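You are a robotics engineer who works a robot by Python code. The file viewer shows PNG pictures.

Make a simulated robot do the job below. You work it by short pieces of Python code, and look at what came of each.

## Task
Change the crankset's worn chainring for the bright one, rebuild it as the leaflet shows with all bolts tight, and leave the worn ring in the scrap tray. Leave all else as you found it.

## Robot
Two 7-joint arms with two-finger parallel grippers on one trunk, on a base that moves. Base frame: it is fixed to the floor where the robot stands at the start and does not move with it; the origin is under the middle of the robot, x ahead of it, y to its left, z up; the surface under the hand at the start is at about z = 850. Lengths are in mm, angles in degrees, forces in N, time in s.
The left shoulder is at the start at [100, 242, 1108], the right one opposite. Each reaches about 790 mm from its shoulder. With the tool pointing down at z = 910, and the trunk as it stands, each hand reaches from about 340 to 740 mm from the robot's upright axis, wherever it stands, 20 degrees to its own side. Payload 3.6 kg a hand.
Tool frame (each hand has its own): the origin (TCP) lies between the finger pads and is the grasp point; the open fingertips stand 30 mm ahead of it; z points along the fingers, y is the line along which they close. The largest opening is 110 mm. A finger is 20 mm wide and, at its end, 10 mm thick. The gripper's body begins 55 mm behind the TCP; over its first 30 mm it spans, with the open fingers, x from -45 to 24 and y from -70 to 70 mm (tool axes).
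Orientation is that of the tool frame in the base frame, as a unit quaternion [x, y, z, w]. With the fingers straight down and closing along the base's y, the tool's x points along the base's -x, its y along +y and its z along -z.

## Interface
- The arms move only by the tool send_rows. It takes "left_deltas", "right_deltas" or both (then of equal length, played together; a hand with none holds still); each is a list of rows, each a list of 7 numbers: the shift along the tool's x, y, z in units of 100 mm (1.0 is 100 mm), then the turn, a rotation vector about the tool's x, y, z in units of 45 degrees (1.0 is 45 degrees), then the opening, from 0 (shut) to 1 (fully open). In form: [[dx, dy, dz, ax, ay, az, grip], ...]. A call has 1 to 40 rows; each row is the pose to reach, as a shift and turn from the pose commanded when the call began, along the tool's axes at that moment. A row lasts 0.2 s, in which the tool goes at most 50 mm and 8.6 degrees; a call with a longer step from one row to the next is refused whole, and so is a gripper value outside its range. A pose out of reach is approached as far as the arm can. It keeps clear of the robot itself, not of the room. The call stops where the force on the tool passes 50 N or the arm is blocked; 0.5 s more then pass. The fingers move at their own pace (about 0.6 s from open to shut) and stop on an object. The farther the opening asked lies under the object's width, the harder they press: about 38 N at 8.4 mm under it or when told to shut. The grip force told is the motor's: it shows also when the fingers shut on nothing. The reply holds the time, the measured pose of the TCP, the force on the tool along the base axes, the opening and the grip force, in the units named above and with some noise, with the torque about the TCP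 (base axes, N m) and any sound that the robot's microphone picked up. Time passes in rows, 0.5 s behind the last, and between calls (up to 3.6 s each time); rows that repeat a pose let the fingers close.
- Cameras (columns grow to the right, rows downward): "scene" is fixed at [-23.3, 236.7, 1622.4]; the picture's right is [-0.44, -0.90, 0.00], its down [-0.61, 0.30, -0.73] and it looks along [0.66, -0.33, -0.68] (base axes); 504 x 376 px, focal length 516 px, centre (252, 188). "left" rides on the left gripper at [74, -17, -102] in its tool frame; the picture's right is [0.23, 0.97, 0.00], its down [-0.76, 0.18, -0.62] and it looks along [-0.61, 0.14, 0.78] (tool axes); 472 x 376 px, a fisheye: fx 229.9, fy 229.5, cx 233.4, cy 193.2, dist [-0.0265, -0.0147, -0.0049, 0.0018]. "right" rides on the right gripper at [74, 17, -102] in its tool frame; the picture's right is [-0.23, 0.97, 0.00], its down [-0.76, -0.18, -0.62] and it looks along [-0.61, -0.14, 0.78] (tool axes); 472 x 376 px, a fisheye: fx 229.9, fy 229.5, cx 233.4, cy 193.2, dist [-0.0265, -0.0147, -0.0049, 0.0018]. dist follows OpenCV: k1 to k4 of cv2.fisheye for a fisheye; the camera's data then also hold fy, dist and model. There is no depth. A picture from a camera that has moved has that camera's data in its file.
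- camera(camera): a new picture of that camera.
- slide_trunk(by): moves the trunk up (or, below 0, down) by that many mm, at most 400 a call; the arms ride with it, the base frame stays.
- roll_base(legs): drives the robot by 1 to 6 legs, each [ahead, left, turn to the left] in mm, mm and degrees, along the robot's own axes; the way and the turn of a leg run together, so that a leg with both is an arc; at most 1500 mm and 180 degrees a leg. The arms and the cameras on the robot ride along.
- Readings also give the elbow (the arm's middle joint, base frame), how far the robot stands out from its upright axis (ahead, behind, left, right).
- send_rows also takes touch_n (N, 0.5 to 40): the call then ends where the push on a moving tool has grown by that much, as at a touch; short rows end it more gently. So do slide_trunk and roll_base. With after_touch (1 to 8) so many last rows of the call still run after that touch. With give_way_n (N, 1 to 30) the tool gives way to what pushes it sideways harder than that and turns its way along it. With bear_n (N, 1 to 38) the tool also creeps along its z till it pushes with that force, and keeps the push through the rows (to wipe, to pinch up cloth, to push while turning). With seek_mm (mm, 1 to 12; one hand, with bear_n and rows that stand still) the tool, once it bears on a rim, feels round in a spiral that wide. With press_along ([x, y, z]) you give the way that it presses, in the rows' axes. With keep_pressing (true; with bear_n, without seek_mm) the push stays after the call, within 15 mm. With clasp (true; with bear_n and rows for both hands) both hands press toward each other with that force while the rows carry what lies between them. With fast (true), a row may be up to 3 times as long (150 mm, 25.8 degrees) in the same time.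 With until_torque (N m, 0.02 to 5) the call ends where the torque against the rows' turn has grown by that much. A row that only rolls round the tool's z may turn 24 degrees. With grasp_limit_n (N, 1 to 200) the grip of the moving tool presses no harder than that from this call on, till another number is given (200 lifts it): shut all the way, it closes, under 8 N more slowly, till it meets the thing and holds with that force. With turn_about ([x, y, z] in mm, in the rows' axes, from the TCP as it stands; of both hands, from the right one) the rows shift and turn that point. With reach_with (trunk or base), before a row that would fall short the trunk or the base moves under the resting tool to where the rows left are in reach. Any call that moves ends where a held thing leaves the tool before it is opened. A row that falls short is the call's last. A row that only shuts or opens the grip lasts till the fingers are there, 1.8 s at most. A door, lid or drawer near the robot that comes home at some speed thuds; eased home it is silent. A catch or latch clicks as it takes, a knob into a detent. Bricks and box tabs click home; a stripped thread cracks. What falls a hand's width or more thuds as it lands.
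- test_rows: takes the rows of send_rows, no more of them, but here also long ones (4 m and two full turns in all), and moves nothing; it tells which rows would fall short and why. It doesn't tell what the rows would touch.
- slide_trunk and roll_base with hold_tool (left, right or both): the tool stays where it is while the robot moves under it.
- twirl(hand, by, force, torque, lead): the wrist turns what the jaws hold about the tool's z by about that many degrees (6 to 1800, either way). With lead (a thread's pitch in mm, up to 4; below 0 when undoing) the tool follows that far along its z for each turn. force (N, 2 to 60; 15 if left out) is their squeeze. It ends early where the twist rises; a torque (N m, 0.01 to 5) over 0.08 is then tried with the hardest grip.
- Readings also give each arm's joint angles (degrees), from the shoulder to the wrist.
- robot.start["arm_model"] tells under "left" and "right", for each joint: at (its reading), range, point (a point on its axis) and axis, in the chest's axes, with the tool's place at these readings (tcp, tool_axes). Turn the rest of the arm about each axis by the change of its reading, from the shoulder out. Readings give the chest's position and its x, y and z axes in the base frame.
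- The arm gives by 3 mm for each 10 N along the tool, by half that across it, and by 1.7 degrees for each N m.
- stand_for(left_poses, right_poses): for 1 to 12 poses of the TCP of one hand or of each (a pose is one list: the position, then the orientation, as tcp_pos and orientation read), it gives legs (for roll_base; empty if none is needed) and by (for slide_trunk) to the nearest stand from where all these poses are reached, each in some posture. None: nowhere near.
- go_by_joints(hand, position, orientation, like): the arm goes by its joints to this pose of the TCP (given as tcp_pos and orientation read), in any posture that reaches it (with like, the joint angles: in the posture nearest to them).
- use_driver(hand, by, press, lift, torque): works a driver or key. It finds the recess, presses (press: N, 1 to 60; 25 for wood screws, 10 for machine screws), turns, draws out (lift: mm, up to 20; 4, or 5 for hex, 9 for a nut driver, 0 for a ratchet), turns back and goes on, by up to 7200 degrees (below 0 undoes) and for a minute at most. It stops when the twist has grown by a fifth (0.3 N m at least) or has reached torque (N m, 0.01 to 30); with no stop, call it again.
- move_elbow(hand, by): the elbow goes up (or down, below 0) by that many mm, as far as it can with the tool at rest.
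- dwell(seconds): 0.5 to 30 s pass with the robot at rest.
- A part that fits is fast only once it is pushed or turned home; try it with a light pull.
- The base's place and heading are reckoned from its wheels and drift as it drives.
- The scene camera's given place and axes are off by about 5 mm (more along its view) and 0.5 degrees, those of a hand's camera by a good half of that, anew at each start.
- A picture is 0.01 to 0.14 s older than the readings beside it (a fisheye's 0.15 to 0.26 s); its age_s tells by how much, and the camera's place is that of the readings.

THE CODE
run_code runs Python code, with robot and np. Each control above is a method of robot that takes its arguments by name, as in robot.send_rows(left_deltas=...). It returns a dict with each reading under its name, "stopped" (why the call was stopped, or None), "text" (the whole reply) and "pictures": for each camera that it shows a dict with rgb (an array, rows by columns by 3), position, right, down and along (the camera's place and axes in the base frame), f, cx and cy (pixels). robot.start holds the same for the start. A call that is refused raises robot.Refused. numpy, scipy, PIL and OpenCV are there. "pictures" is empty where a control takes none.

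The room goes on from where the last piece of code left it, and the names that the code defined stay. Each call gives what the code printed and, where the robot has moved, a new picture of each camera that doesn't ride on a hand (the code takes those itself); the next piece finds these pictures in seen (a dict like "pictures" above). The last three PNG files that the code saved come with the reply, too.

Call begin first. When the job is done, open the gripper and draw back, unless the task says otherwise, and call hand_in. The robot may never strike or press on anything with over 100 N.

Request:
begin()

```text
The code runs in /workdir/runs/start0.
clock: 0.0
left_tcp_pos: [354.7, 253.7, 1057.2]
left_orientation: [-0.001, 1.0, 0.0, 0.0]
left_wrist_force: [-0.4, 0.1, 0.0]
left_torque: [-0.03, -0.01, 0.02]
left_finger_gap: 109.8
left_grasp_force: 0.1
left_joint angles: [122.7, 64.4, -79.9, 133.5, 163.3, -130.4, 120.3]
left_elbow: [245.6, 512.1, 1169.2]
right_tcp_pos: [394.1, -120.5, 1118.2]
right_orientation: [0.0, 1.0, 0.001, -0.001]
right_wrist_force: [-0.1, -1.4, 0.1]
right_torque: [0.0, -0.03, 0.02]
right_finger_gap: 110.2
right_grasp_force: 0.1
right_joint angles: [139.3, 35.2, -92.2, 114.1, -94.1, 116.6, -139.2]
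right_elbow: [318.9, -398.9, 1269.2]
trunk travel left (down, up): [-225.0, 538.0]
robot x, y, heading: [-2.0, -2.8, 0.2]
stands out: [452.0, 270.0, 574.0, 458.0]
chest position: [80.5, 0.0, 1111.0]
chest axes: [[0.9747, 0.0, -0.2233], [0.0, 1.0, -0.0001], [0.2233, 0.0001, 0.9747]]
at 0 s; pictures: scene
```

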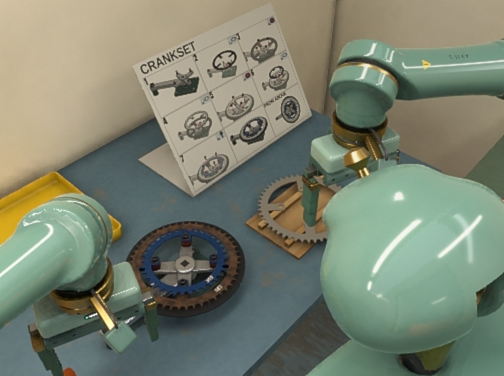

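```python
from PIL import Image
import cv2, json
print(robot.start.keys())
print(robot.start['arm_model'])
def save(p,name,scale=2):
    im=Image.fromarray(p['rgb']); im=im.resize((int(im.width*scale),int(im.height*scale)),Image.LANCZOS); im.save(name)
P={}
for c in ['scene','left','right']:
    r=robot.camera(camera=c)
    P[c]=r['pictures'][c]
    save(P[c],c+'.png',2.5 if c=='scene' else 2)
    print({k:v for k,v in P[c].items() if k!='rgb'})
print(r.keys()); print(r['text'])
```

```text
dict_keys(['stopped', 'text', 'clock', 'left_tcp_pos', 'left_orientation', 'left_wrist_force', 'left_torque', 'left_finger_gap', 'left_grasp_force', 'left_joint angles', 'left_elbow', 'right_tcp_pos', 'right_orientation', 'right_wrist_force', 'right_torque', 'right_finger_gap', 'right_grasp_force', 'right_joint angles', 'right_elbow', 'trunk travel left (down, up)', 'robot x, y, heading', 'stands out', 'chest position', 'chest axes', 'pictures', 'arm_model'])
{'left': {'at': [122.65, 64.43, -79.95, 133.49, 163.25, -130.4, 120.34], 'range': [[-66.0, 170.0], [-23.0, 147.0], [-147.0, 147.0], [2.0, 144.0], [-164.0, 164.0], [-164.0, 164.0], [-172.0, 172.0]], 'point': [[19.3, 173.6, 0.2], [19.3, 241.6, 0.2], [53.3, 326.1, 22.0], [151.7, 510.7, 91.2], [193.2, 435.6, 135.8], [237.0, 253.6, 193.4], [249.3, 253.6, 139.8]], 'axis': [[0.0, -1.0, -0.0001], [-0.54, -0.0001, 0.8416], [-0.3632, -0.9021, -0.2331], [0.6643, -0.0753, -0.7437], [-0.2239, 0.9292, -0.2941], [-0.8408, 0.4369, 0.3198], [-0.2238, 0.0007, 0.9746]], 'slides': [False, False, False, False, False, False, False], 'tcp': [279.5, 253.5, 8.2], 'tool_axes': [[-0.9746, -0.0011, -0.2238], [-0.001, 1.0, -0.0009], [0.2238, -0.0007, -0.9746]]}, 'right': {'at': [139.32, 35.24, -92.25, 114.1, -94.09, 116.61, -139.22], 'range': [[-66.0, 170.0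], [-23.0, 147.0], [-147.0, 147.0], [2.0, 144.0], [-164.0, 164.0], [-164.0, 164.0], [-172.0, 172.0]], 'point': [[19.3, -173.8, 0.2], [19.3, -241.8, 0.1], [69.1, -295.8, 58.1], [197.2, -398.0, 205.5], [230.2, -313.3, 238.2], [260.1, -121.3, 262.3], [272.4, -121.3, 208.7]], 'axis': [[0.0, -1.0, -0.0001], [0.7588, 0.0001, -0.6514], [0.532, -0.5771, 0.6197], [-0.7434, 0.032, 0.668], [0.1527, 0.9806, 0.123], [-0.4401, 0.6556, -0.6136], [0.2229, 0.0002, -0.9748]], 'slides': [False, False, False, False, False, False, False], 'tcp': [302.5, -121.2, 77.1], 'tool_axes': [[-0.9748, -0.0004, -0.2229], [-0.0004, 1.0, 0.0001], [0.2229, 0.0002, -0.9748]]}}
{'position': array([ -23.3,  236.7, 1622.4]), 'right': array([-0.4434, -0.8963,  0.    ]), 'down': array([-0.6095,  0.3015, -0.7332]), 'along': array([ 0.6572, -0.3251, -0.68  ]), 'f': 516.5, 'cx': 252.0, 'cy': 188.0, 'age_s': 0.024}
{'position': array([ 280.9,  236.2, 1160.2]), 'right': array([-0.2276,  0.9738, -0.002 ]), 'down': array([0.7612, 0.1793, 0.6232]), 'along': array([ 0.6072,  0.1403, -0.782 ]), 'f': 229.9, 'cx': 233.4, 'cy': 193.2, 'fy': 229.5, 'dist': array([-0.0265, -0.0147, -0.0049,  0.0018]), 'model': 'fisheye', 'age_s': 0.157}
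{'position': array([ 319.6, -102.5, 1222.1]), 'right': array([2.256e-01, 9.742e-01, 1.000e-04]), 'down': array([ 0.7617, -0.1765,  0.6234]), 'along': array([ 0.6074, -0.1405, -0.7819]), 'f': 229.9, 'cx': 233.4, 'cy': 193.2, 'fy': 229.5, 'dist': array([-0.0265, -0.0147, -0.0049,  0.0018]), 'model': 'fisheye', 'age_s': 0.205}
dict_keys(['stopped', 'text', 'taken', 'pictures'])
taken
at 0 s; pictures: scene.png, left.png, right.png
```

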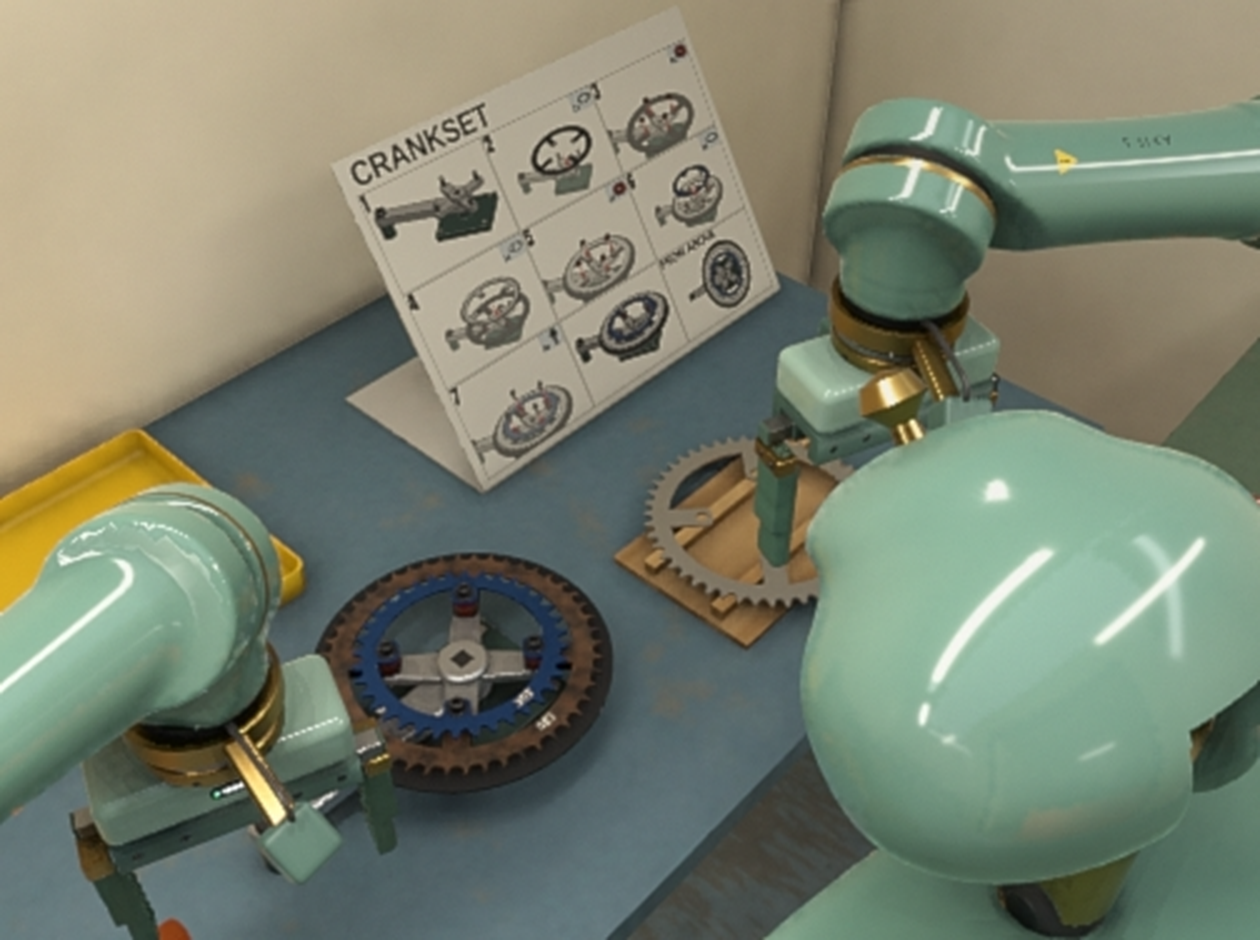

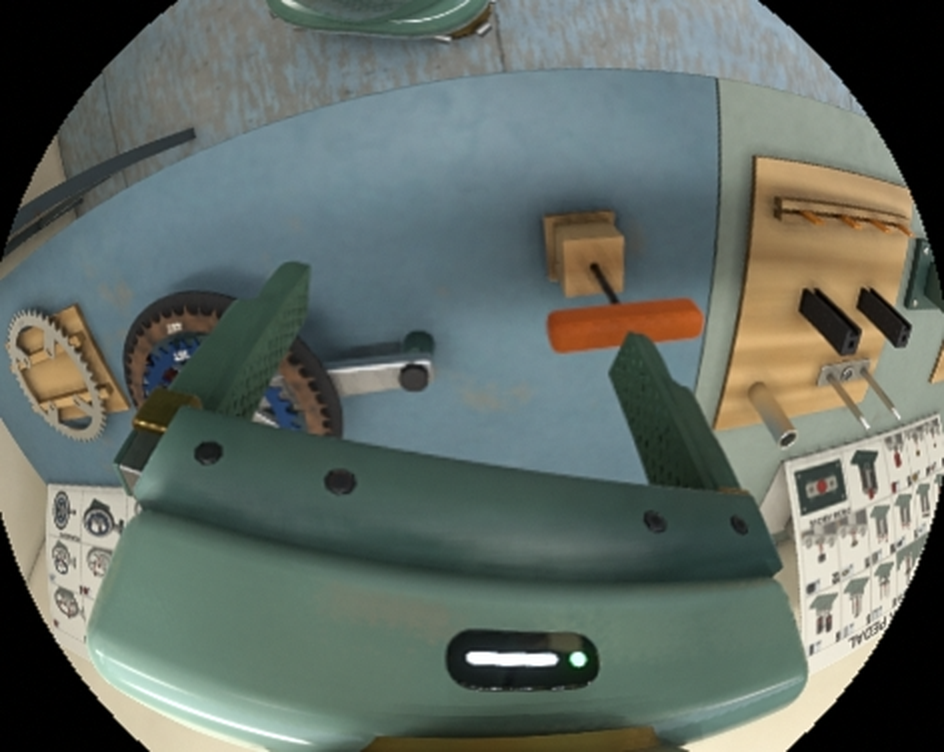

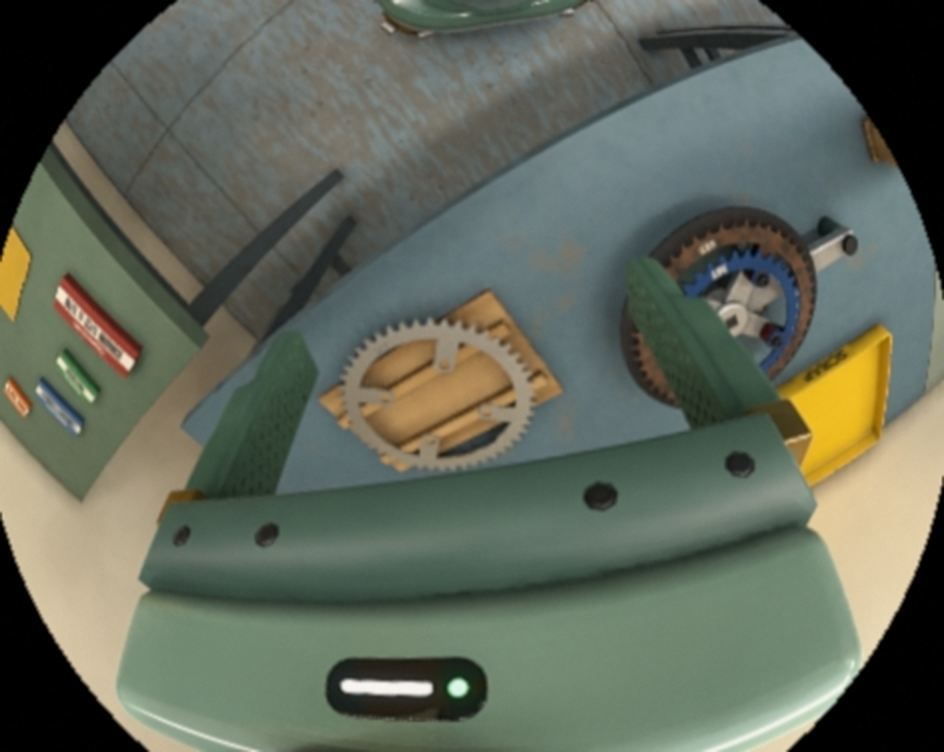

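```python
from scipy.spatial.transform import Rotation as Rot, Slerp
np.set_printoptions(precision=1,suppress=True)
ST={}
def upd(r):
    for k,v in r.items():
        if k not in('pictures','text','stopped'): ST[k]=v
    return r
upd(robot.start)
def ray(p,u,v):
    if p.get('model')=='fisheye':
        K=np.array([[p['f'],0,p['cx']],[0,p['fy'],p['cy']],[0,0,1]])
        x=(u-p['cx'])/p['f']; y=(v-p['cy'])/p['fy']; td=np.hypot(x,y); k=p['dist']; t=td
        for i in range(20):
            f=t*(1+k[0]*t**2+k[1]*t**4+k[2]*t**6+k[3]*t**8)-td
            df=1+3*k[0]*t**2+5*k[1]*t**4+7*k[2]*t**6+9*k[3]*t**8
            t-=f/df
        s=np.sin(t)/max(td,1e-9)
        d=x*s*p['right']+y*s*p['down']+np.cos(t)*p['along']
    else:
        d=(u-p['cx'])/p['f']*p['right']+(v-p['cy'])/p['f']*p['down']+p['along']
    return d/np.linalg.norm(d)
def onz(p,u,v,z):
    d=ray(p,u,v); o=np.array(p['position']); return o+d*(z-o[2])/d[2]
def proj(p,X):
    X=np.asarray(X,float); d=X-p['position']
    x=d@p['right'];y=d@p['down'];z=d@p['along']
    if p.get('model')=='fisheye':
        r=np.hypot(x,y); t=np.arctan2(r,z); k=p['dist']
        td=t*(1+k[0]*t**2+k[1]*t**4+k[2]*t**6+k[3]*t**8); s=td/np.maximum(r,1e-9)
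        return np.stack([p['cx']+p['f']*x*s,p['cy']+p['fy']*y*s],-1)
    return np.stack([p['cx']+p['f']*x/z,p['cy']+p['f']*y/z],-1)
def tri(obs):
    A=np.zeros((3,3));b=np.zeros(3)
    for p,u,v in obs:
        d=ray(p,u,v);M=np.eye(3)-np.outer(d,d);A+=M;b+=M@p['position']
    X=np.linalg.solve(A,b)
    return X,[np.round(proj(p,X)-[u,v],1) for p,u,v in obs]
print('crank',tri([(P['scene'],462/2.5,659/2.5),(P['right'],733/2,319/2)]))
print('ring',onz(P['right'],438/2,395/2,875))
print('leaf',[onz(P['scene'],u/2.5,v/2.5,850) for u,v in [(483,490),(778,290),(347,400)]])
print('tray',[onz(P['scene'],u/2.5,v/2.5,865) for u,v in [(138,432),(302,568),(0,497)]])
print('keyblock',onz(P['left'],580/2,250/2,850), 'crank end',onz(P['left'],414/2,376/2,890))
print('table edge',[onz(P['scene'],u/2.5,v/2.5,850) for u,v in [(610,938),(805,735),(150,425),(780,275)]])
```

```text
crank (array([541.5,  88.1, 910.4]), [array([0.2, 0.4]), array([0.1, 0.4])])
ring [ 593.4 -194.9  875. ]
leaf [array([756.8,  -7.3, 850. ]), array([ 900.9, -391.4,  850. ]), array([926.6,  61.8, 850. ])]
tray [array([947.7, 245.4, 865. ]), array([721.7, 160. , 865. ]), array([914.3, 365.8, 865. ])]
keyblock [378.7 343.2 850. ] crank end [490.1 244.3 890. ]
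table edge [array([338.6,  71.8, 850. ]), array([ 415.7, -121.1,  850. ]), array([972. , 233.8, 850. ]), array([ 923.4, -407.4,  850. ])]
at 0 s; pictures: none, as the robot has not moved
```

```python
def onplane(p,u,v,P0,n):
    d=ray(p,u,v); o=np.array(p['position']); return o+d*((P0-o)@n)/(d@n)
BL=np.array([756.8,-7.3,850]);BR=np.array([900.9,-391.4,850]); e=(BR-BL)/np.linalg.norm(BR-BL)
TL=onplane(P['scene'],333/2.5,163/2.5,BL,e);TR=onplane(P['scene'],677/2.5,8/2.5,BR,e)
print(TL,TR)
up=(TL-BL)/np.linalg.norm(TL-BL); nl=np.cross(e,up); print(up*100,nl*100,np.linalg.norm(TL-BL))
CMD={}; GR={'left':1.0,'right':1.0}
def meas(h): return np.array(ST[h+'_tcp_pos'],float),Rot.from_quat(ST[h+'_orientation'])
for h in('left','right'): CMD[h]=meas(h)
RD=Rot.from_quat([0,1,0,0])
def down(yaw): return Rot.from_euler('z',yaw,degrees=True)*RD
def mkrows(h,way,grip=None,step=40,astep=8,start=None):
    p0,R0=CMD[h]; pc,Rc=(p0,R0); rows=[]
    g=GR[h] if grip is None else grip
    for p,R in way:
        p=np.array(p,float); R=Rc if R is None else R
        n=int(max(1,np.ceil(np.linalg.norm(p-pc)/step),np.ceil(np.degrees((Rc.inv()*R).magnitude())/astep)))
        rv=(Rc.inv()*R).as_rotvec()
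        for i in range(1,n+1):
            pi=pc+(p-pc)*i/n; Ri=Rc*Rot.from_rotvec(rv*i/n)
            rows.append(list(R0.inv().apply(pi-p0)/100)+list(np.degrees((R0.inv()*Ri).as_rotvec())/45)+[g])
        pc,Rc=p,R
    return [[float(x) for x in r] for r in rows],(pc,Rc)
def brief(h,r=None):
    p,R=meas(h); M=R.as_matrix()
    yaw=np.degrees(np.arctan2(-M[0,1],M[1,1]))
    print(h,'pos',p,'z',np.round(M[:,2],3).tolist(),'yaw %.1f'%yaw,'F',ST[h+'_wrist_force'],'T',ST[h+'_torque'],'gap',ST[h+'_finger_gap'],'gf',ST[h+'_grasp_force'],'stop:',None if r is None else r['stopped'])
def extra(r):
    skip=('clock','left_','right_','trunk travel','robot x','stands out','chest ')
    t=[l for l in r['text'].split('\n') if not l.startswith(skip) and l.strip()]
    if t: print('   |',' | '.join(t))
def move(h,p,R=None,grip=None,step=40,astep=8,hold=0,via=(),quiet=False,**kw):
    rows,end=mkrows(h,list(via)+[(p,R)],grip,step,astep)
    rows+= [rows[-1]]*hold
    if len(rows)>40: raise ValueError('too many rows %d'%len(rows))
    r=upd(robot.send_rows(**{h+'_deltas':rows},**kw))
    if grip is not None: GR[h]=grip
    pm,Rm=meas(h)
    if r['stopped'] or np.linalg.norm(pm-end[0])>6 or any(k in kw for k in('bear_n','give_way_n')):
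        CMD[h]=(pm,Rm)
        if not r['stopped'] and not quiet: print('   (end differs by',pm-end[0],')')
    else: CMD[h]=end
    if not quiet: brief(h,r); extra(r)
    return r
def test(h,p,R=None,via=()):
    rows,end=mkrows(h,list(via)+[(p,R)],None,100,20)
    r=robot.test_rows(**{h+'_deltas':rows}); print(r['text'])
def cam(c,name=None,scale=2,rot=False):
    p=robot.camera(camera=c)['pictures'][c]
    if name:
        im=Image.fromarray(p['rgb']); im=im.resize((int(im.width*scale),int(im.height*scale)),Image.LANCZOS)
        if rot: im=im.rotate(180)
        im.save(name)
    return p
CAMOFF={'left':np.array([74,-17,-102.]),'right':np.array([74,17,-102.])}
def rectify(p,C,ex,ey,w,h,res,name=None,grid=None):
    # orthographic view of a plane: centre C, picture right ex, picture down ey
    xs=np.arange(-w/2,w/2,res);ys=np.arange(-h/2,h/2,res)
    X=np.asarray(C,float)+xs[None,:,None]*np.asarray(ex,float)+ys[:,None,None]*np.asarray(ey,float)
    uv=proj(p,X).astype(np.float32)
    im=cv2.remap(p['rgb'],uv[...,0],uv[...,1],cv2.INTER_CUBIC)
    if name: Image.fromarray(im).save(name)
    return im
LC=(BL+BR+TL+TR)/4
yawL=np.degrees(np.arctan2(-nl[1],-nl[0])); print(LC,yawL)
def tilt(yaw,pitch): return Rot.from_euler('z',yaw,degrees=True)*Rot.from_euler('y',-pitch,degrees=True)*RD
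Rl=tilt(yawL+8,42); cp=LC+nl*270; tp=cp-Rl.apply(CAMOFF['right']); print(cp,tp,Rl.as_matrix()*100)
test('right',tp,Rl)
```

```text
[ 892.5   43.6 1110.2] [1039.6 -339.3 1105.7]
[45.6 17.1 87.4] [-81.8 -30.7  48.7] 297.82155149024544
[ 897.5 -173.6  979. ] 20.564218421364366
[ 676.6 -256.5 1110.4] [ 793.  -212.5 1084.1] [[-65.3 -47.8  58.8]
 [-35.5  87.8  32. ]
 [-66.9  -0.  -74.3]]
right hand would fall short: row 4, 5 (row 4: joint 7 at its end (1 is at the shoulder); short by 80.0 mm and 10.0 degrees; another posture of the arm reaches the last pose; with reach_with the robot looks for a place from which the rows are in reach)
at 0 s; pictures: scene
```

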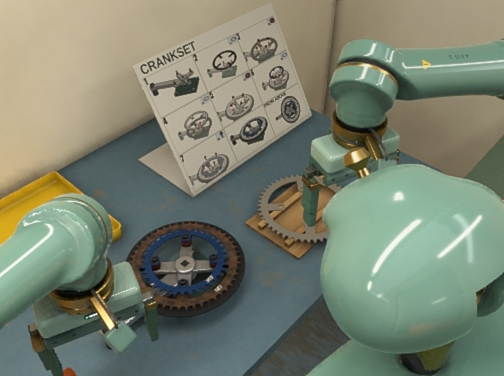

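```python
for yw,pt in[(15,42),(5,42),(0,35),(20,30)]:
    Rl=tilt(yw,pt); cp=LC+nl*270; tp=cp-Rl.apply(CAMOFF['right']); print(yw,pt,tp); test('right',tp,Rl)
Rl=tilt(yawL-8,80)*Rot.from_euler('z',179,degrees=True); tp=cp-Rl.apply(CAMOFF['right']);print(tp)
Rmid=tilt(yawL-8,40)*Rot.from_euler('z',90,degrees=True)
test('right',tp,Rl,via=[(np.array([550,-200,1120]),Rmid)])
```

```text
15 42 [ 800.1 -241.  1084.1]
right hand would fall short: row 4, 5 (row 4: joint 7 at its end (1 is at the shoulder); short by 22.0 mm and 2.0 degrees; another posture of the arm reaches the last pose; with reach_with the robot looks for a place from which the rows are in reach)
5 42 [ 800.9 -262.7 1084.1]
right hand would fall short: row 5 (row 5: joint 7 at its end (1 is at the shoulder); short by 48.0 mm and 4.0 degrees; another posture of the arm reaches the last pose; with reach_with the robot looks for a place from which the rows are in reach)
0 35 [ 795.7 -273.5 1069.2]
right hand would fall short: row 5 (row 5: joint 7 at its end (1 is at the shoulder); short by 64.0 mm and 6.0 degrees; another posture of the arm reaches the last pose; with reach_with the robot looks for a place from which the rows are in reach)
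20 30 [ 790.6 -233.1 1059. ]
right hand would fall short: row 3, 4, 5 (row 3: joint 7 at its end (1 is at the shoulder); short by 6.0 mm and 1.0 degrees; the last pose is in reach with the trunk moved by -50.0 mm; with reach_with the robot looks for a place from which the rows are in reach)
[ 758.7 -222.1 1019.5]
right hand would fall short: row 10 (row 10: joint 5 at its end (1 is at the shoulder); short by 21.0 mm and 9.0 degrees; another posture of the arm reaches the last pose; with reach_with the robot looks for a place from which the rows are in reach)
at 0 s; pictures: scene
```

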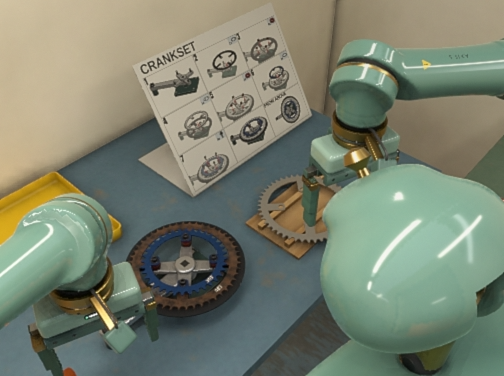

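```python
from scipy.optimize import least_squares
AM=robot.start['arm_model']
def fk(h,q,full=False):
    m=AM[h]; R=np.eye(3); t=np.zeros(3); pts=[]
    for i in range(7):
        a=np.array(m['axis'][i]); a=a/np.linalg.norm(a); pt=np.array(m['point'][i])
        pts.append(R@pt+t)
        Ri=Rot.from_rotvec(a*np.radians(q[i]-m['at'][i])).as_matrix()
        t=t+R@(pt-Ri@pt); R=R@Ri
    C=np.array(ST['chest axes']).T; c=np.array(ST['chest position'])
    p=C@(R@np.array(m['tcp'])+t)+c; Rt=C@R@np.array(m['tool_axes']).T
    if full: return p,Rt,[C@x+c for x in pts]
    return p,Rt
def ik(h,p,R,q0,wm=0.02):
    rg=np.array(AM[h]['range']); mid=rg.mean(1); half=(rg[:,1]-rg[:,0])/2; Rm=R.as_matrix()
    def f(q):
        pp,RR=fk(h,q)
        return np.r_[pp-p,Rot.from_matrix(RR@Rm.T).as_rotvec()*300,wm*100*((q-mid)/half)**3]
    s=least_squares(f,np.clip(q0,rg[:,0]+1,rg[:,1]-1),bounds=(rg[:,0],rg[:,1]),max_nfev=60)
    return s.x,np.linalg.norm(f(s.x)[:6])
def iks(h,p,R,n=14):
    rg=np.array(AM[h]['range']); rs=np.random.RandomState(0); out=[]
    for i in range(n):
        q0=np.array(ST[h+'_joint angles'],float)
        if i: q0[4:]=rs.uniform(-150,150,3); q0[:4]+=rs.normal(0,20,4)
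        q,e=ik(h,np.array(p,float),R,q0)
        if e<2 and not any(np.abs(q-o).max()<15 for o in out): out.append(q)
    for q in out: print(q,'elbow',fk(h,q,True)[2][3])
    return out
for h in('left','right'):
    print(fk(h,ST[h+'_joint angles'],True))
Rl=tilt(yawL+8,42); cp=LC+nl*270; tp=cp-Rl.apply(CAMOFF['right']); iks('right',tp,Rl)
print()
Rl=tilt(yawL-8,75)*Rot.from_euler('z',179,degrees=True); tp=cp-Rl.apply(CAMOFF['right']); iks('right',tp,Rl)
for h in ('left','right'):
  for yw in (0,-90,180,90):
    print(h,yw); iks(h,[541,88,950],down(yw),8)
```

```text
(array([ 354.7,  253.3, 1057. ]), array([[-1.,  0.,  0.],
       [ 0.,  1., -0.],
       [-0., -0., -1.]]), [array([  99.4,  173.6, 1106.9]), array([  99.4,  241.6, 1106.9]), array([ 137.4,  326.1, 1120.6]), array([ 248.8,  510.6, 1166.2]), array([ 299.1,  435.5, 1200.5]), array([ 354.4,  253.5, 1247. ]), array([ 354.5,  253.4, 1192. ])])
(array([ 392.5, -120.9, 1118.7]), array([[-1., -0.,  0.],
       [-0.,  1.,  0.],
       [-0.,  0., -1.]]), [array([  99.4, -173.8, 1106.9]), array([  99.3, -241.8, 1106.8]), array([ 160.9, -295.7, 1152.2]), array([ 318.7, -397.8, 1267.3]), array([ 358.1, -313.1, 1291.8]), array([ 392.4, -121. , 1308.7]), array([ 392.5, -121. , 1253.7])])
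[109.5  16.5 -69.9  29.8 107.9 -77.9   4.6] elbow [ 403.1 -304.2 1152.2]
[110.5 -10.7  74.2  29.7 105.1  90.2 106.4] elbow [ 407.3 -211.3 1156.3]
[103.7  12.6 -41.3  29.7  85.  -86.8   5.6] elbow [ 407.7 -291.2 1133.1]

[ 130.4   30.2 -145.    87.2  164.    33.   129.4] elbow [ 357.1 -384.2 1214. ]
[  92.4   44.   -82.5   87.2   30.3  -38.6 -104.8] elbow [ 340.4 -437.8 1066.1]
left 0
[ 108.1   23.4  -91.4   89.1  130.7 -110.6  101.6] elbow [ 396.2  338.6 1133.5]
[ 118.3   22.  -105.6   89.1 -104.9   96.9 -145.4] elbow [ 390.6  332.3 1178.9]
left -90
[ 106.7   23.4  -89.3   89.1  130.4 -112.7   12.8] elbow [ 396.7  338.6 1126.9]
[ 120.    21.5 -108.2   89.1 -102.    94.5  125.1] elbow [ 389.2  330.  1186.9]
left 180
[ 115.6   22.6 -101.8   89.1 -109.1  100.5   33.7] elbow [ 392.4  335.1 1166.8]
[ 106.3   23.4  -88.8   89.1  130.3 -113.2  -76.9] elbow [ 396.8  338.6 1125.3]
left 90
[ 130.3   16.8 -123.3   89.1  141.8  -80.9  172. ] elbow [ 378.2  308.5 1233.3]
[ 115.6   22.6 -101.8   89.1 -109.1  100.4  -56.3] elbow [ 392.4  335.1 1166.9]
right 0
[ 114.1   -9.4 -102.    58.5 -104.8  101.6 -145.7] elbow [ 397.9 -162.8 1160.1]
[ 104.3   -8.8  -85.1   58.4  127.6 -116.3  106.1] elbow [ 403.1 -165.4 1116.9]
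[ 82.  -19.3 -43.5  58.4 145.  164.  161.2] elbow [ 375.8 -119.6 1024.3]
right -90
[ 112.8   -9.1  -99.7   58.5 -108.1  103.5  -56.2] elbow [ 399.1 -163.9 1154.4]
[  83.5  -17.9  -46.8   58.4  154.2  158.8 -102.2] elbow [ 379.8 -125.5 1029.5]
[ 127.5  -15.3 -126.5   58.5  159.6  -84.3  172. ] elbow [ 374.5 -136.8 1214. ]
[  97.2  -10.1  -72.8   58.4  121.3 -128.2 -158. ] elbow [ 400.9 -159.3 1085.5]
right 180
[ 112.8   -9.1  -99.7   58.4 -108.2  103.5   33.8] elbow [ 399.1 -163.8 1154.3]
[ 83.3 -18.2 -46.2  58.4 152.8 159.6 -13.2] elbow [ 379.1 -124.4 1028.7]
[ 103.2   -8.9  -83.3   58.4  126.6 -118.   -73. ] elbow [ 403.  -164.8 1112.2]
right 90
[ 112.    -9.   -98.3   58.4 -110.1  104.7  123.5] elbow [ 399.8 -164.3 1150.9]
[ 83.2 -18.2 -46.1  58.4 152.4 159.8  76.5] elbow [ 379.  -124.2 1028.4]
[ 103.4   -8.9  -83.5   58.4  126.7 -117.8   16.8] elbow [ 403.1 -164.9 1112.8]
at 0 s; pictures: none, as the robot has not moved
```

```python
def gbj(h,p,R,like=None):
    kw={} if like is None else {'like':[float(x) for x in like]}
    r=upd(robot.go_by_joints(hand=h,position=[float(x) for x in p],orientation=[float(x) for x in R.as_quat()],**kw))
    pm,Rm=meas(h)
    CMD[h]=(np.array(p,float),R) if (not r['stopped'] and np.linalg.norm(pm-p)<4) else (pm,Rm)
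    brief(h,r); extra(r); print(ST[h+'_joint angles']); return r
R1=tilt(15,35)
qs=iks('right',[520,-220,1180],R1)
test('right',[520,-220,1180],R1)
Rl=tilt(15,42); cp=LC+nl*310; tp=cp-Rl.apply(CAMOFF['right']); print(tp); test('right',tp,Rl)
```

```text
[ 139.9   53.4  -91.3  110.7 -114.2  100.1 -166.2] elbow [ 267.2 -474.8 1232.4]
[ 126.4   52.3  -74.2  110.7  127.9 -112.3   81.9] elbow [ 291.5 -471.6 1199. ]
every row is in reach
[ 767.3 -253.3 1103.5]
right hand would fall short: row 4 (row 4: joint 7 at its end (1 is at the shoulder); short by 82.0 mm and 9.0 degrees; another posture of the arm reaches the last pose; with reach_with the robot looks for a place from which the rows are in reach)
at 0 s; pictures: scene
```

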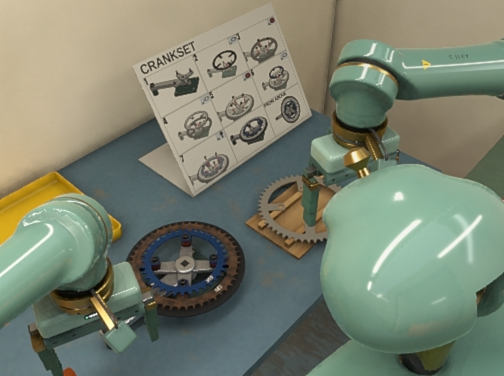

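```python
r=gbj('right',[520,-220,1180],R1,like=[126.4,52.3,-74.2,110.7,127.9,-112.3,81.9])
Rl=tilt(yawL+8,42); cp=LC+nl*280; tp=cp-Rl.apply(CAMOFF['right']); test('right',tp,Rl)
```

```text
right pos [ 520.  -220.1 1179.4] z [0.555, 0.148, -0.818] yaw 15.2 F [-0.2, -1.1, 0.9] T [-0.02, -0.02, 0.02] gap 110.2 gf 0.0 stop: None
[126.1, 52.7, -74.7, 111.3, 127.1, -111.4, 81.4]
every row is in reach
at 6 s; pictures: scene
```

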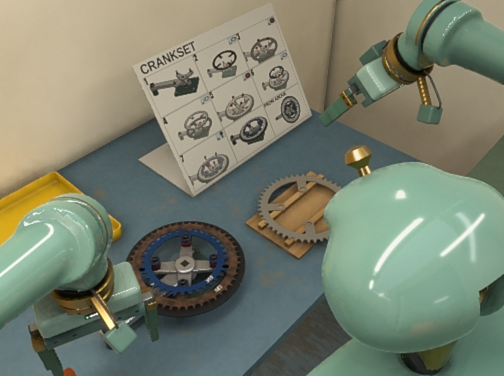

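```python
r=move('right',tp,Rl,hold=2)
p=cam('right','a.png',2.5,rot=True); L1=p
rectify(p,LC,e,-up,460,340,0.35,'b.png');
```

```text
right pos [ 784.8 -213.8 1088.8] z [0.584, 0.319, -0.746] yaw 28.6 F [-0.2, 0.6, -0.4] T [-0.05, -0.05, -0.04] gap 110.2 gf 0.2 stop: None
   | right joints allow a turn about the tool's z of: [160.0, -180.0]
at 8 s; pictures: scene, a.png, b.png
```

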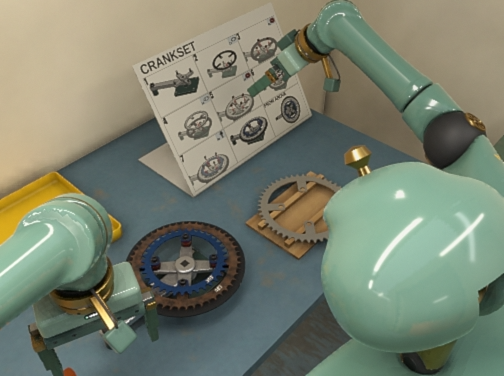

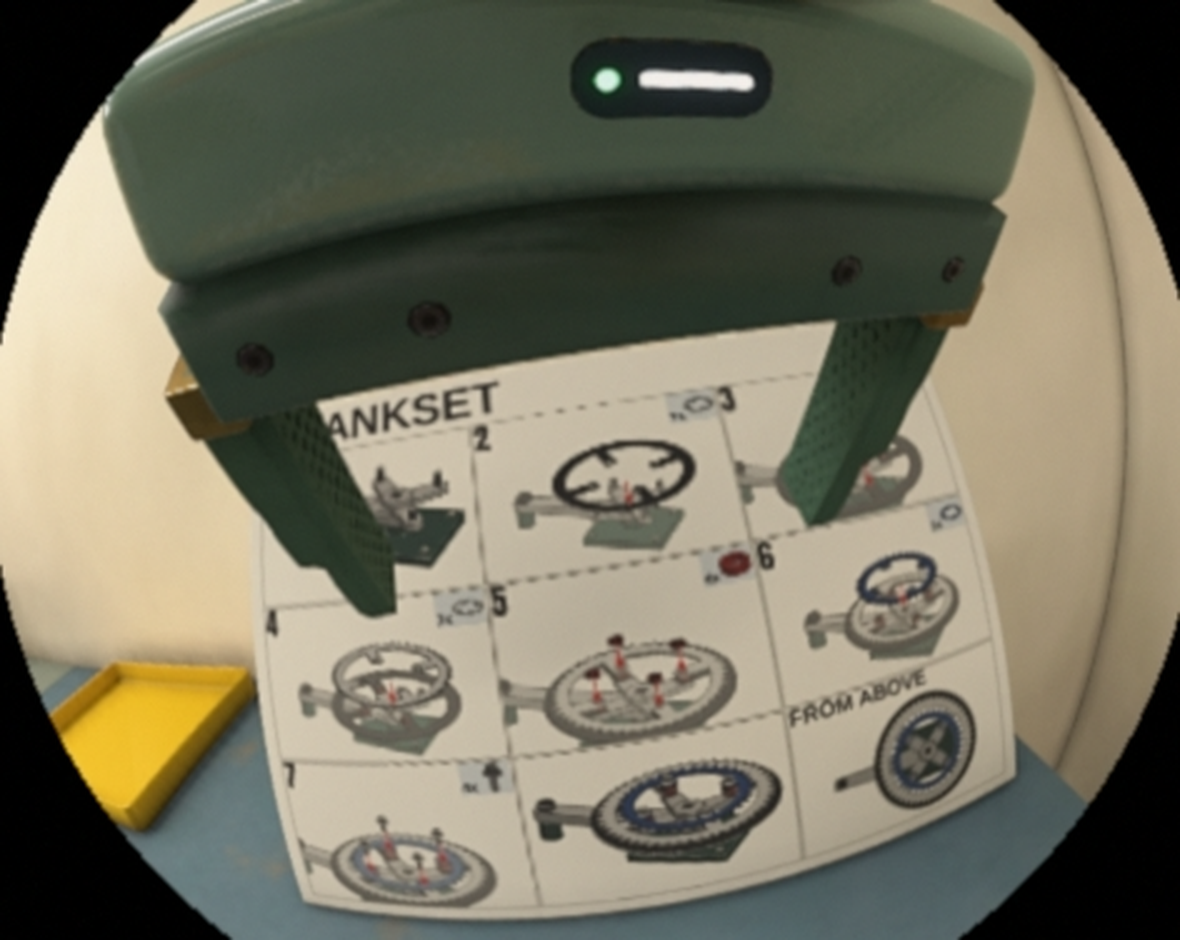

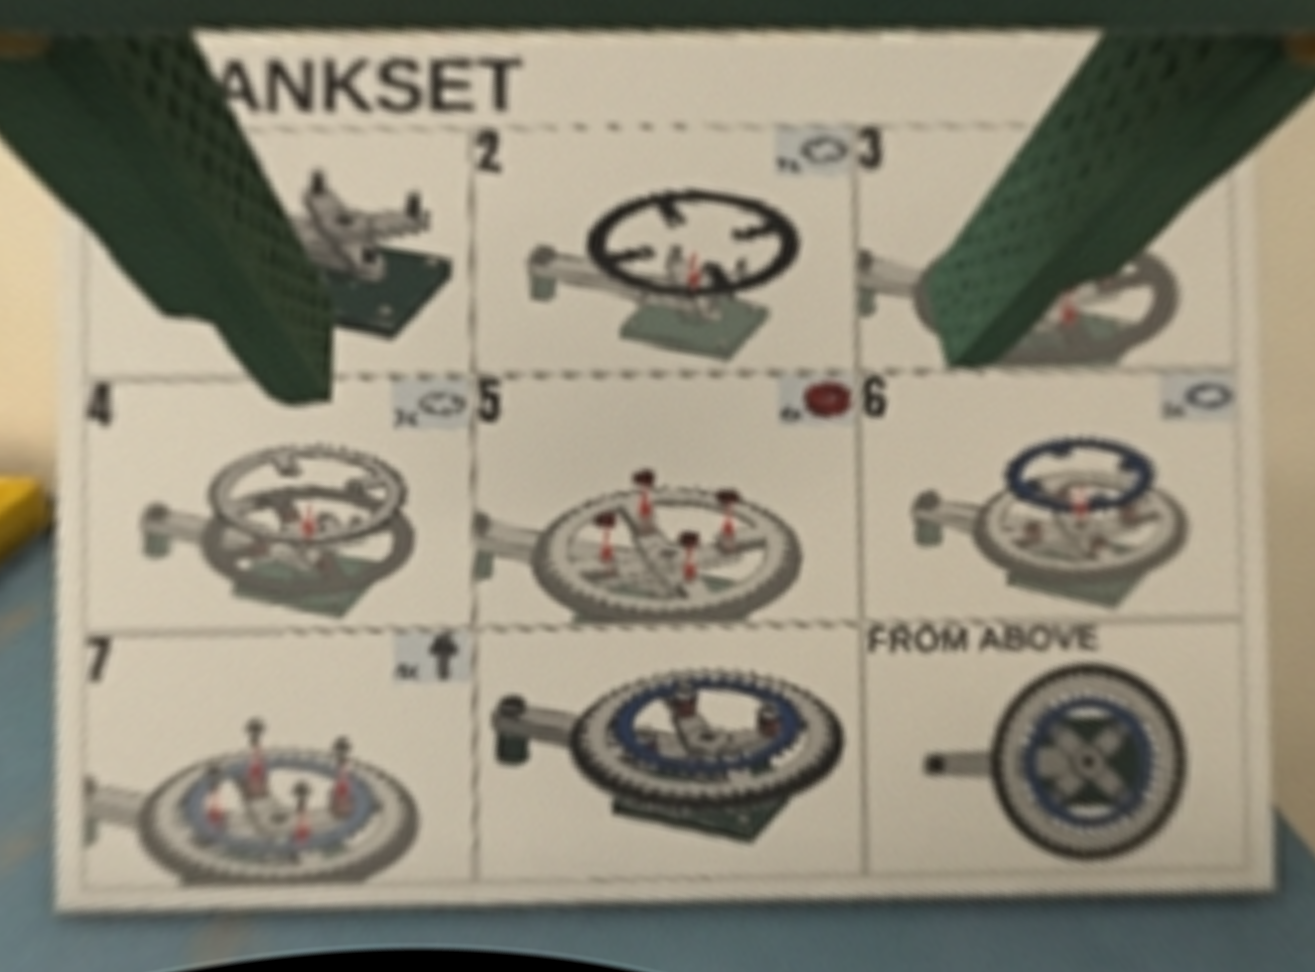

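```python
def leafpt(a,b): return LC+e*a+up*b
for a,b in[(135,-95),(0,-90),(-130,0),(135,0),(-130,90),(135,90)]:
    Rl=tilt(yawL+8,42); cp=leafpt(a,b)+nl*195; tp=cp-Rl.apply(CAMOFF['right']); print(a,b,tp); test('right',tp,Rl)
```

```text
135 -95 [ 858.5 -332.1  964.6]
right hand would fall short: row 1, 2 (row 1: the arm is stretched; short by 39.0 mm and 0.0 degrees; no clear posture reaches the last pose from here; it does with the base 100.0 mm ahead and 0.0 to the left and the trunk moved by -150.0; with reach_with the robot looks for a place from which the rows are in reach)
0 -90 [ 813.3 -204.8  968.9]
every row is in reach
-130 0 [ 808.7  -67.7 1047.6]
right hand would fall short: row 2 (row 2: the arm is stretched; short by 35.0 mm and 0.0 degrees; the last pose is in reach with the trunk moved by -50.0 mm; with reach_with the robot looks for a place from which the rows are in reach)
135 0 [ 901.8 -315.8 1047.6]
right hand would fall short: row 1, 2 (row 1: the arm is stretched; short by 56.0 mm and 0.0 degrees; no clear posture reaches the last pose from here; it does with the base 200.0 mm ahead and 0.0 to the left; with reach_with the robot looks for a place from which the rows are in reach)
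-130 90 [ 849.7  -52.3 1126.2]
right hand would fall short: row 1, 2 (row 1: the arm is stretched; short by 44.0 mm and 0.0 degrees; no clear posture reaches the last pose from here; it does with the base 200.0 mm ahead and 0.0 to the left; with reach_with the robot looks for a place from which the rows are in reach)
135 90 [ 942.8 -300.5 1126.2]
right hand would fall short: row 1, 2 (row 1: the arm is stretched; short by 74.0 mm and 0.0 degrees; no clear posture reaches the last pose from here; it does with the base 300.0 mm ahead and 0.0 to the left; with reach_with the robot looks for a place from which the rows are in reach)
at 8 s; pictures: scene
```

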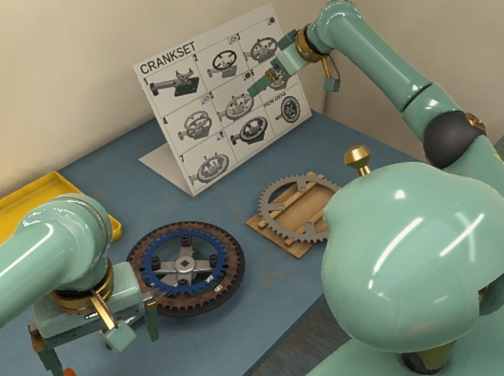

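```python
Rl=tilt(yawL+3,44); cp=leafpt(35,-75)+nl*200; tp=cp-Rl.apply(CAMOFF['right']); print(tp,cp); test('right',tp,Rl)
r=move('right',tp,Rl,hold=2,step=25)
def camavg(c,n=4):
    ps=[cam(c) for i in range(n)]
    p=dict(ps[-1]); p['rgb']=np.clip(np.mean([q['rgb'].astype(float) for q in ps],0)+.5,0,255).astype(np.uint8)
    for k in('position','right','down','along'): p[k]=np.mean([q[k] for q in ps],0)
    return p
def sharp(im,s=3,a=1.0):
    b=cv2.GaussianBlur(im.astype(np.float32),(0,0),s); return np.clip(im+a*(im-b),0,255).astype(np.uint8)
p=camavg('right'); L2=p
Image.fromarray(sharp(rectify(p,leafpt(65,-50),e,-up,290,200,0.22),5,1.2)).save('a.png')
Image.fromarray(sharp(rectify(p,leafpt(-65,-50),e,-up,290,200,0.22),5,1.2)).save('b.png')
```

```text
[ 832.5 -246.5  988.8] [ 712.  -280.6 1010.8]
right hand would fall short: row 2 (row 2: the arm is stretched; short by 36.0 mm and 1.0 degrees; the last pose is in reach with the trunk moved by -50.0 mm; with reach_with the robot looks for a place from which the rows are in reach)
   (end differs by [-16.8  10.9  28.4] )
right pos [ 815.7 -235.6 1017.2] z [0.621, 0.29, -0.728] yaw 25.2 F [-0.2, 0.3, 0.6] T [0.01, 0.01, -0.03] gap 110.2 gf 0.2 stop: None
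   | right hand out of reach, approached as far as the arm can: row 4 (row 4: the arm is stretched; short by 11.0 mm and 1.0 degrees) | right joints allow a turn about the tool's z of: [180.0, -160.0]
at 9 s; pictures: scene, a.png, b.png
```

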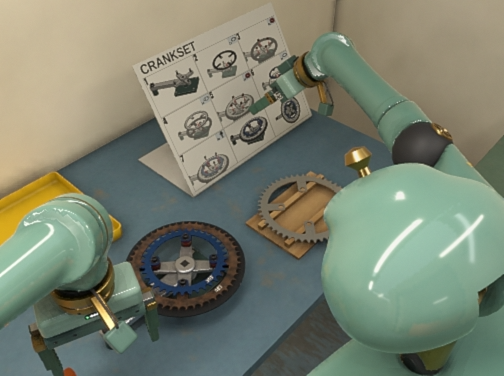

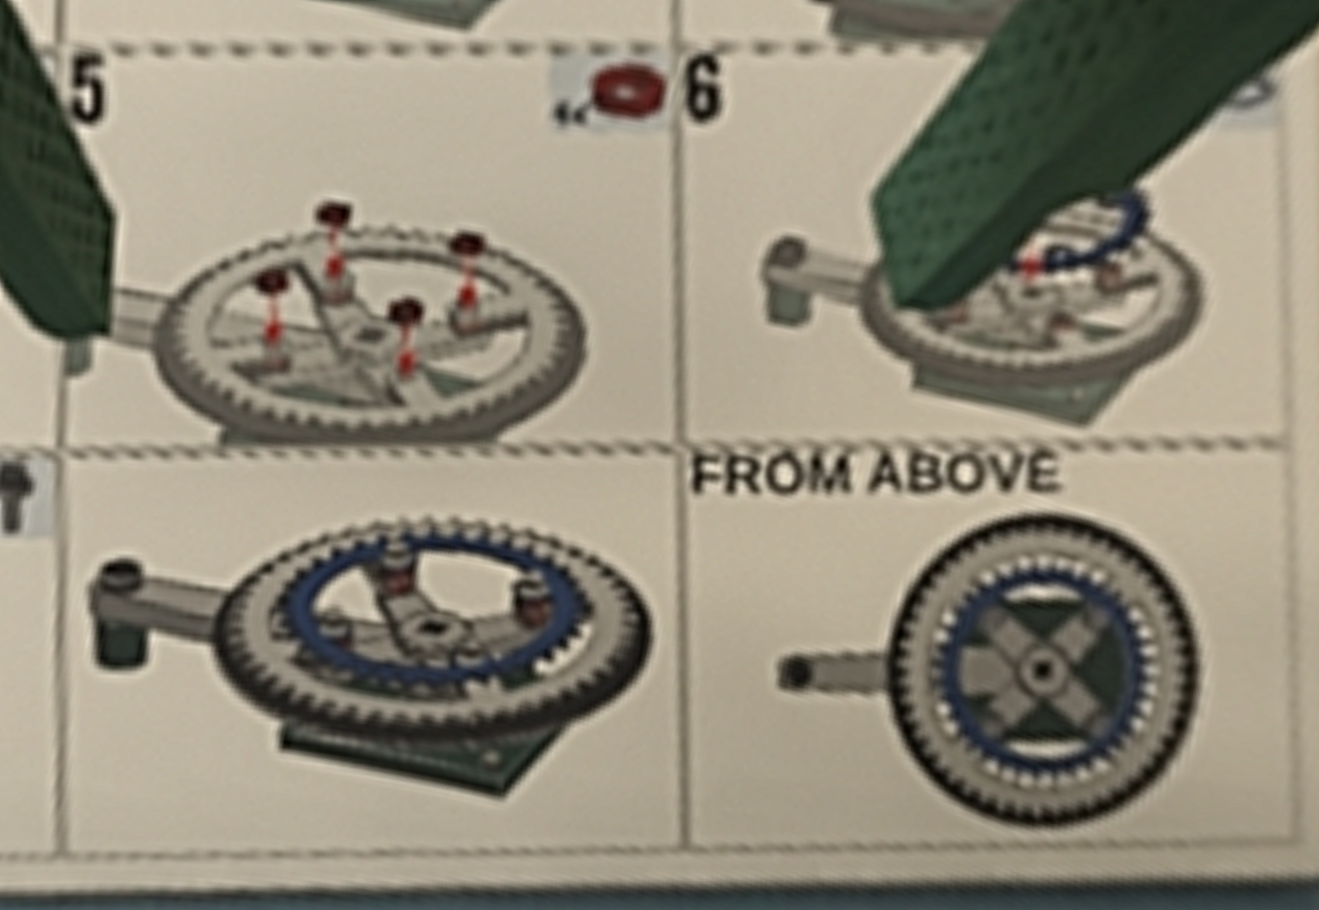

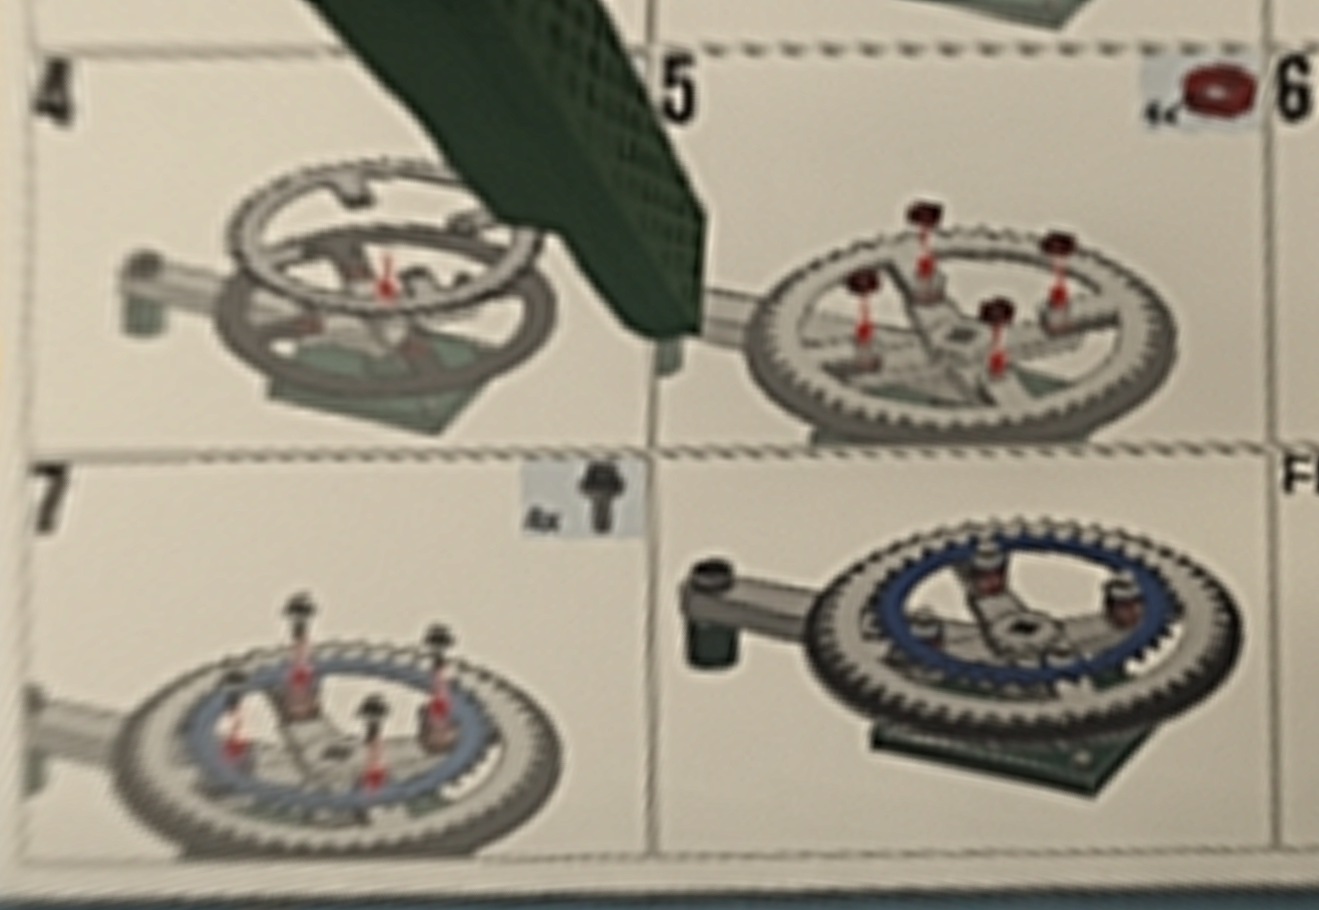

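```python
Rl=tilt(yawL+6,50); cp=leafpt(0,70)+nl*270; tp=cp-Rl.apply(CAMOFF['right']); print(tp,cp)
def reach(h,p,R=None,via=()):
    rows,end=mkrows(h,list(via)+[(p,R)],None,100,20)
    t=robot.test_rows(**{h+'_deltas':rows})['text']
    ok='every row is in reach' in t
    if not ok: print('NOT IN REACH:',t)
    return ok
tp=np.array([775,-215,1190.])
if reach('right',tp,Rl):
    move('right',tp,Rl,hold=2,via=[(np.array([780,-225,1080]),Rl)])
    p=camavg('right'); L3=p
    Image.fromarray(sharp(rectify(p,leafpt(0,50),e,-up,420,200,0.3),4,1.2)).save('a.png')
```

```text
[ 828.5 -203.5 1162.6] [ 708.5 -244.5 1171.5]
right pos [ 776.3 -216.3 1190.2] z [0.687, 0.342, -0.642] yaw 26.4 F [0.6, 0.4, 0.2] T [0.0, -0.01, 0.0] gap 110.2 gf 0.1 stop: None
   | right joints allow a turn about the tool's z of: [160.0, -180.0]
at 11 s; pictures: scene, a.png
```

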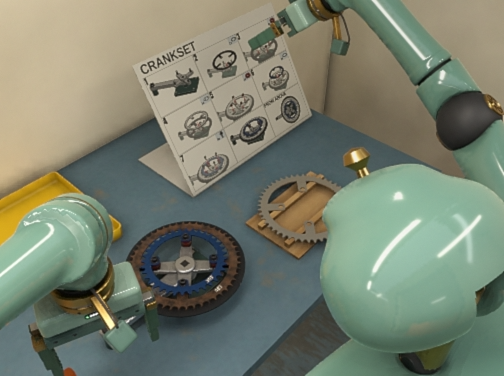

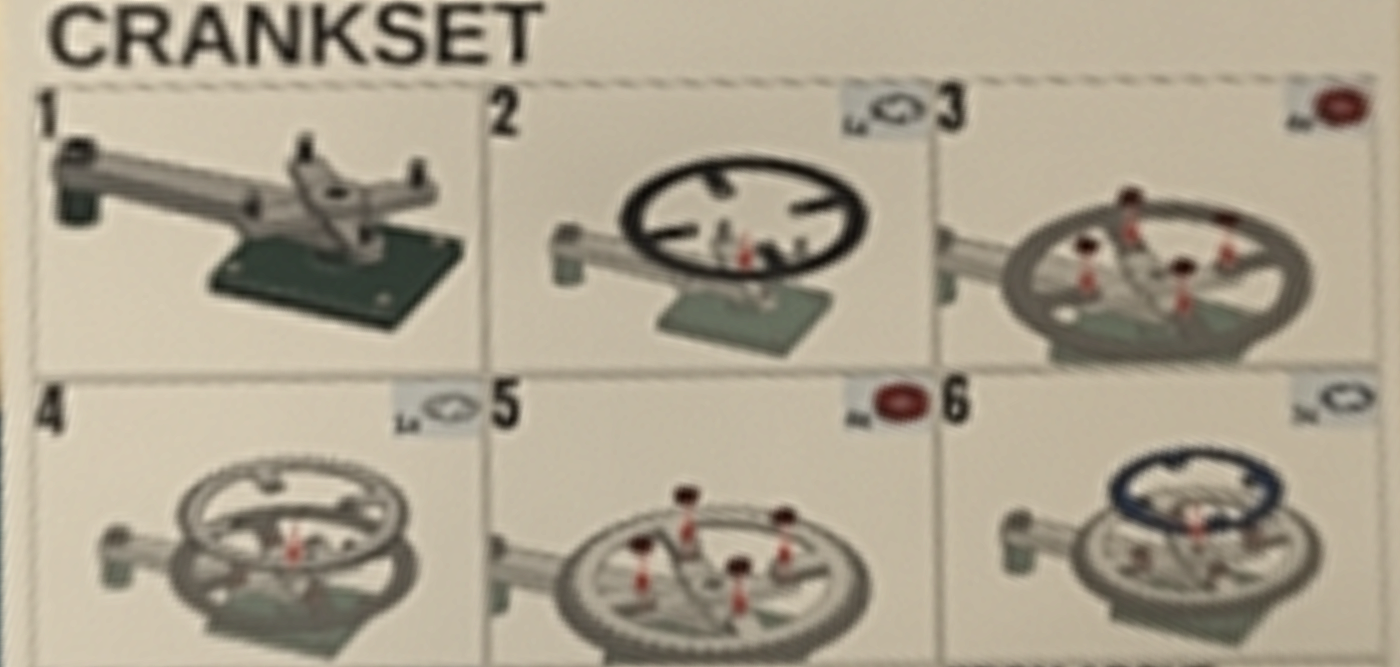

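```python
move('right',[610,-200,960],down(0),hold=2,via=[(np.array([640,-210,1120]),down(10))])
N1=camavg('right'); save(N1,'a.png',2.5)
def top(p,C,w,res,name=None,h=None,marks=(),sh=0):
    im=rectify(p,C,[0,-1,0],[-1,0,0],w,h or w,res)
    if sh: im=sharp(im,sh,1.0)
    im=np.ascontiguousarray(im)
    hh=h or w
    for m in marks:
        u=(-(m[1]-C[1])+w/2)/res; v=(-(m[0]-C[0])+hh/2)/res
        cv2.drawMarker(im,(int(round(u)),int(round(v))),(0,255,0),cv2.MARKER_CROSS,9,1)
        if len(m)>3: cv2.circle(im,(int(round(u)),int(round(v))),int(round(m[3]/res)),(0,255,0),1)
    if name: Image.fromarray(im).save(name)
    return im
top(N1,[593,-195,875],260,0.25,'b.png',sh=3);
```

```text
right pos [ 612.7 -201.2  960.6] z [0.0, 0.002, -1.0] yaw -0.1 F [-0.4, -0.4, 0.0] T [-0.03, 0.01, -0.01] gap 110.2 gf 0.1 stop: None
   | right joints allow a turn about the tool's z of: [120.0, -280.0]
at 14 s; pictures: scene, a.png, b.png
```

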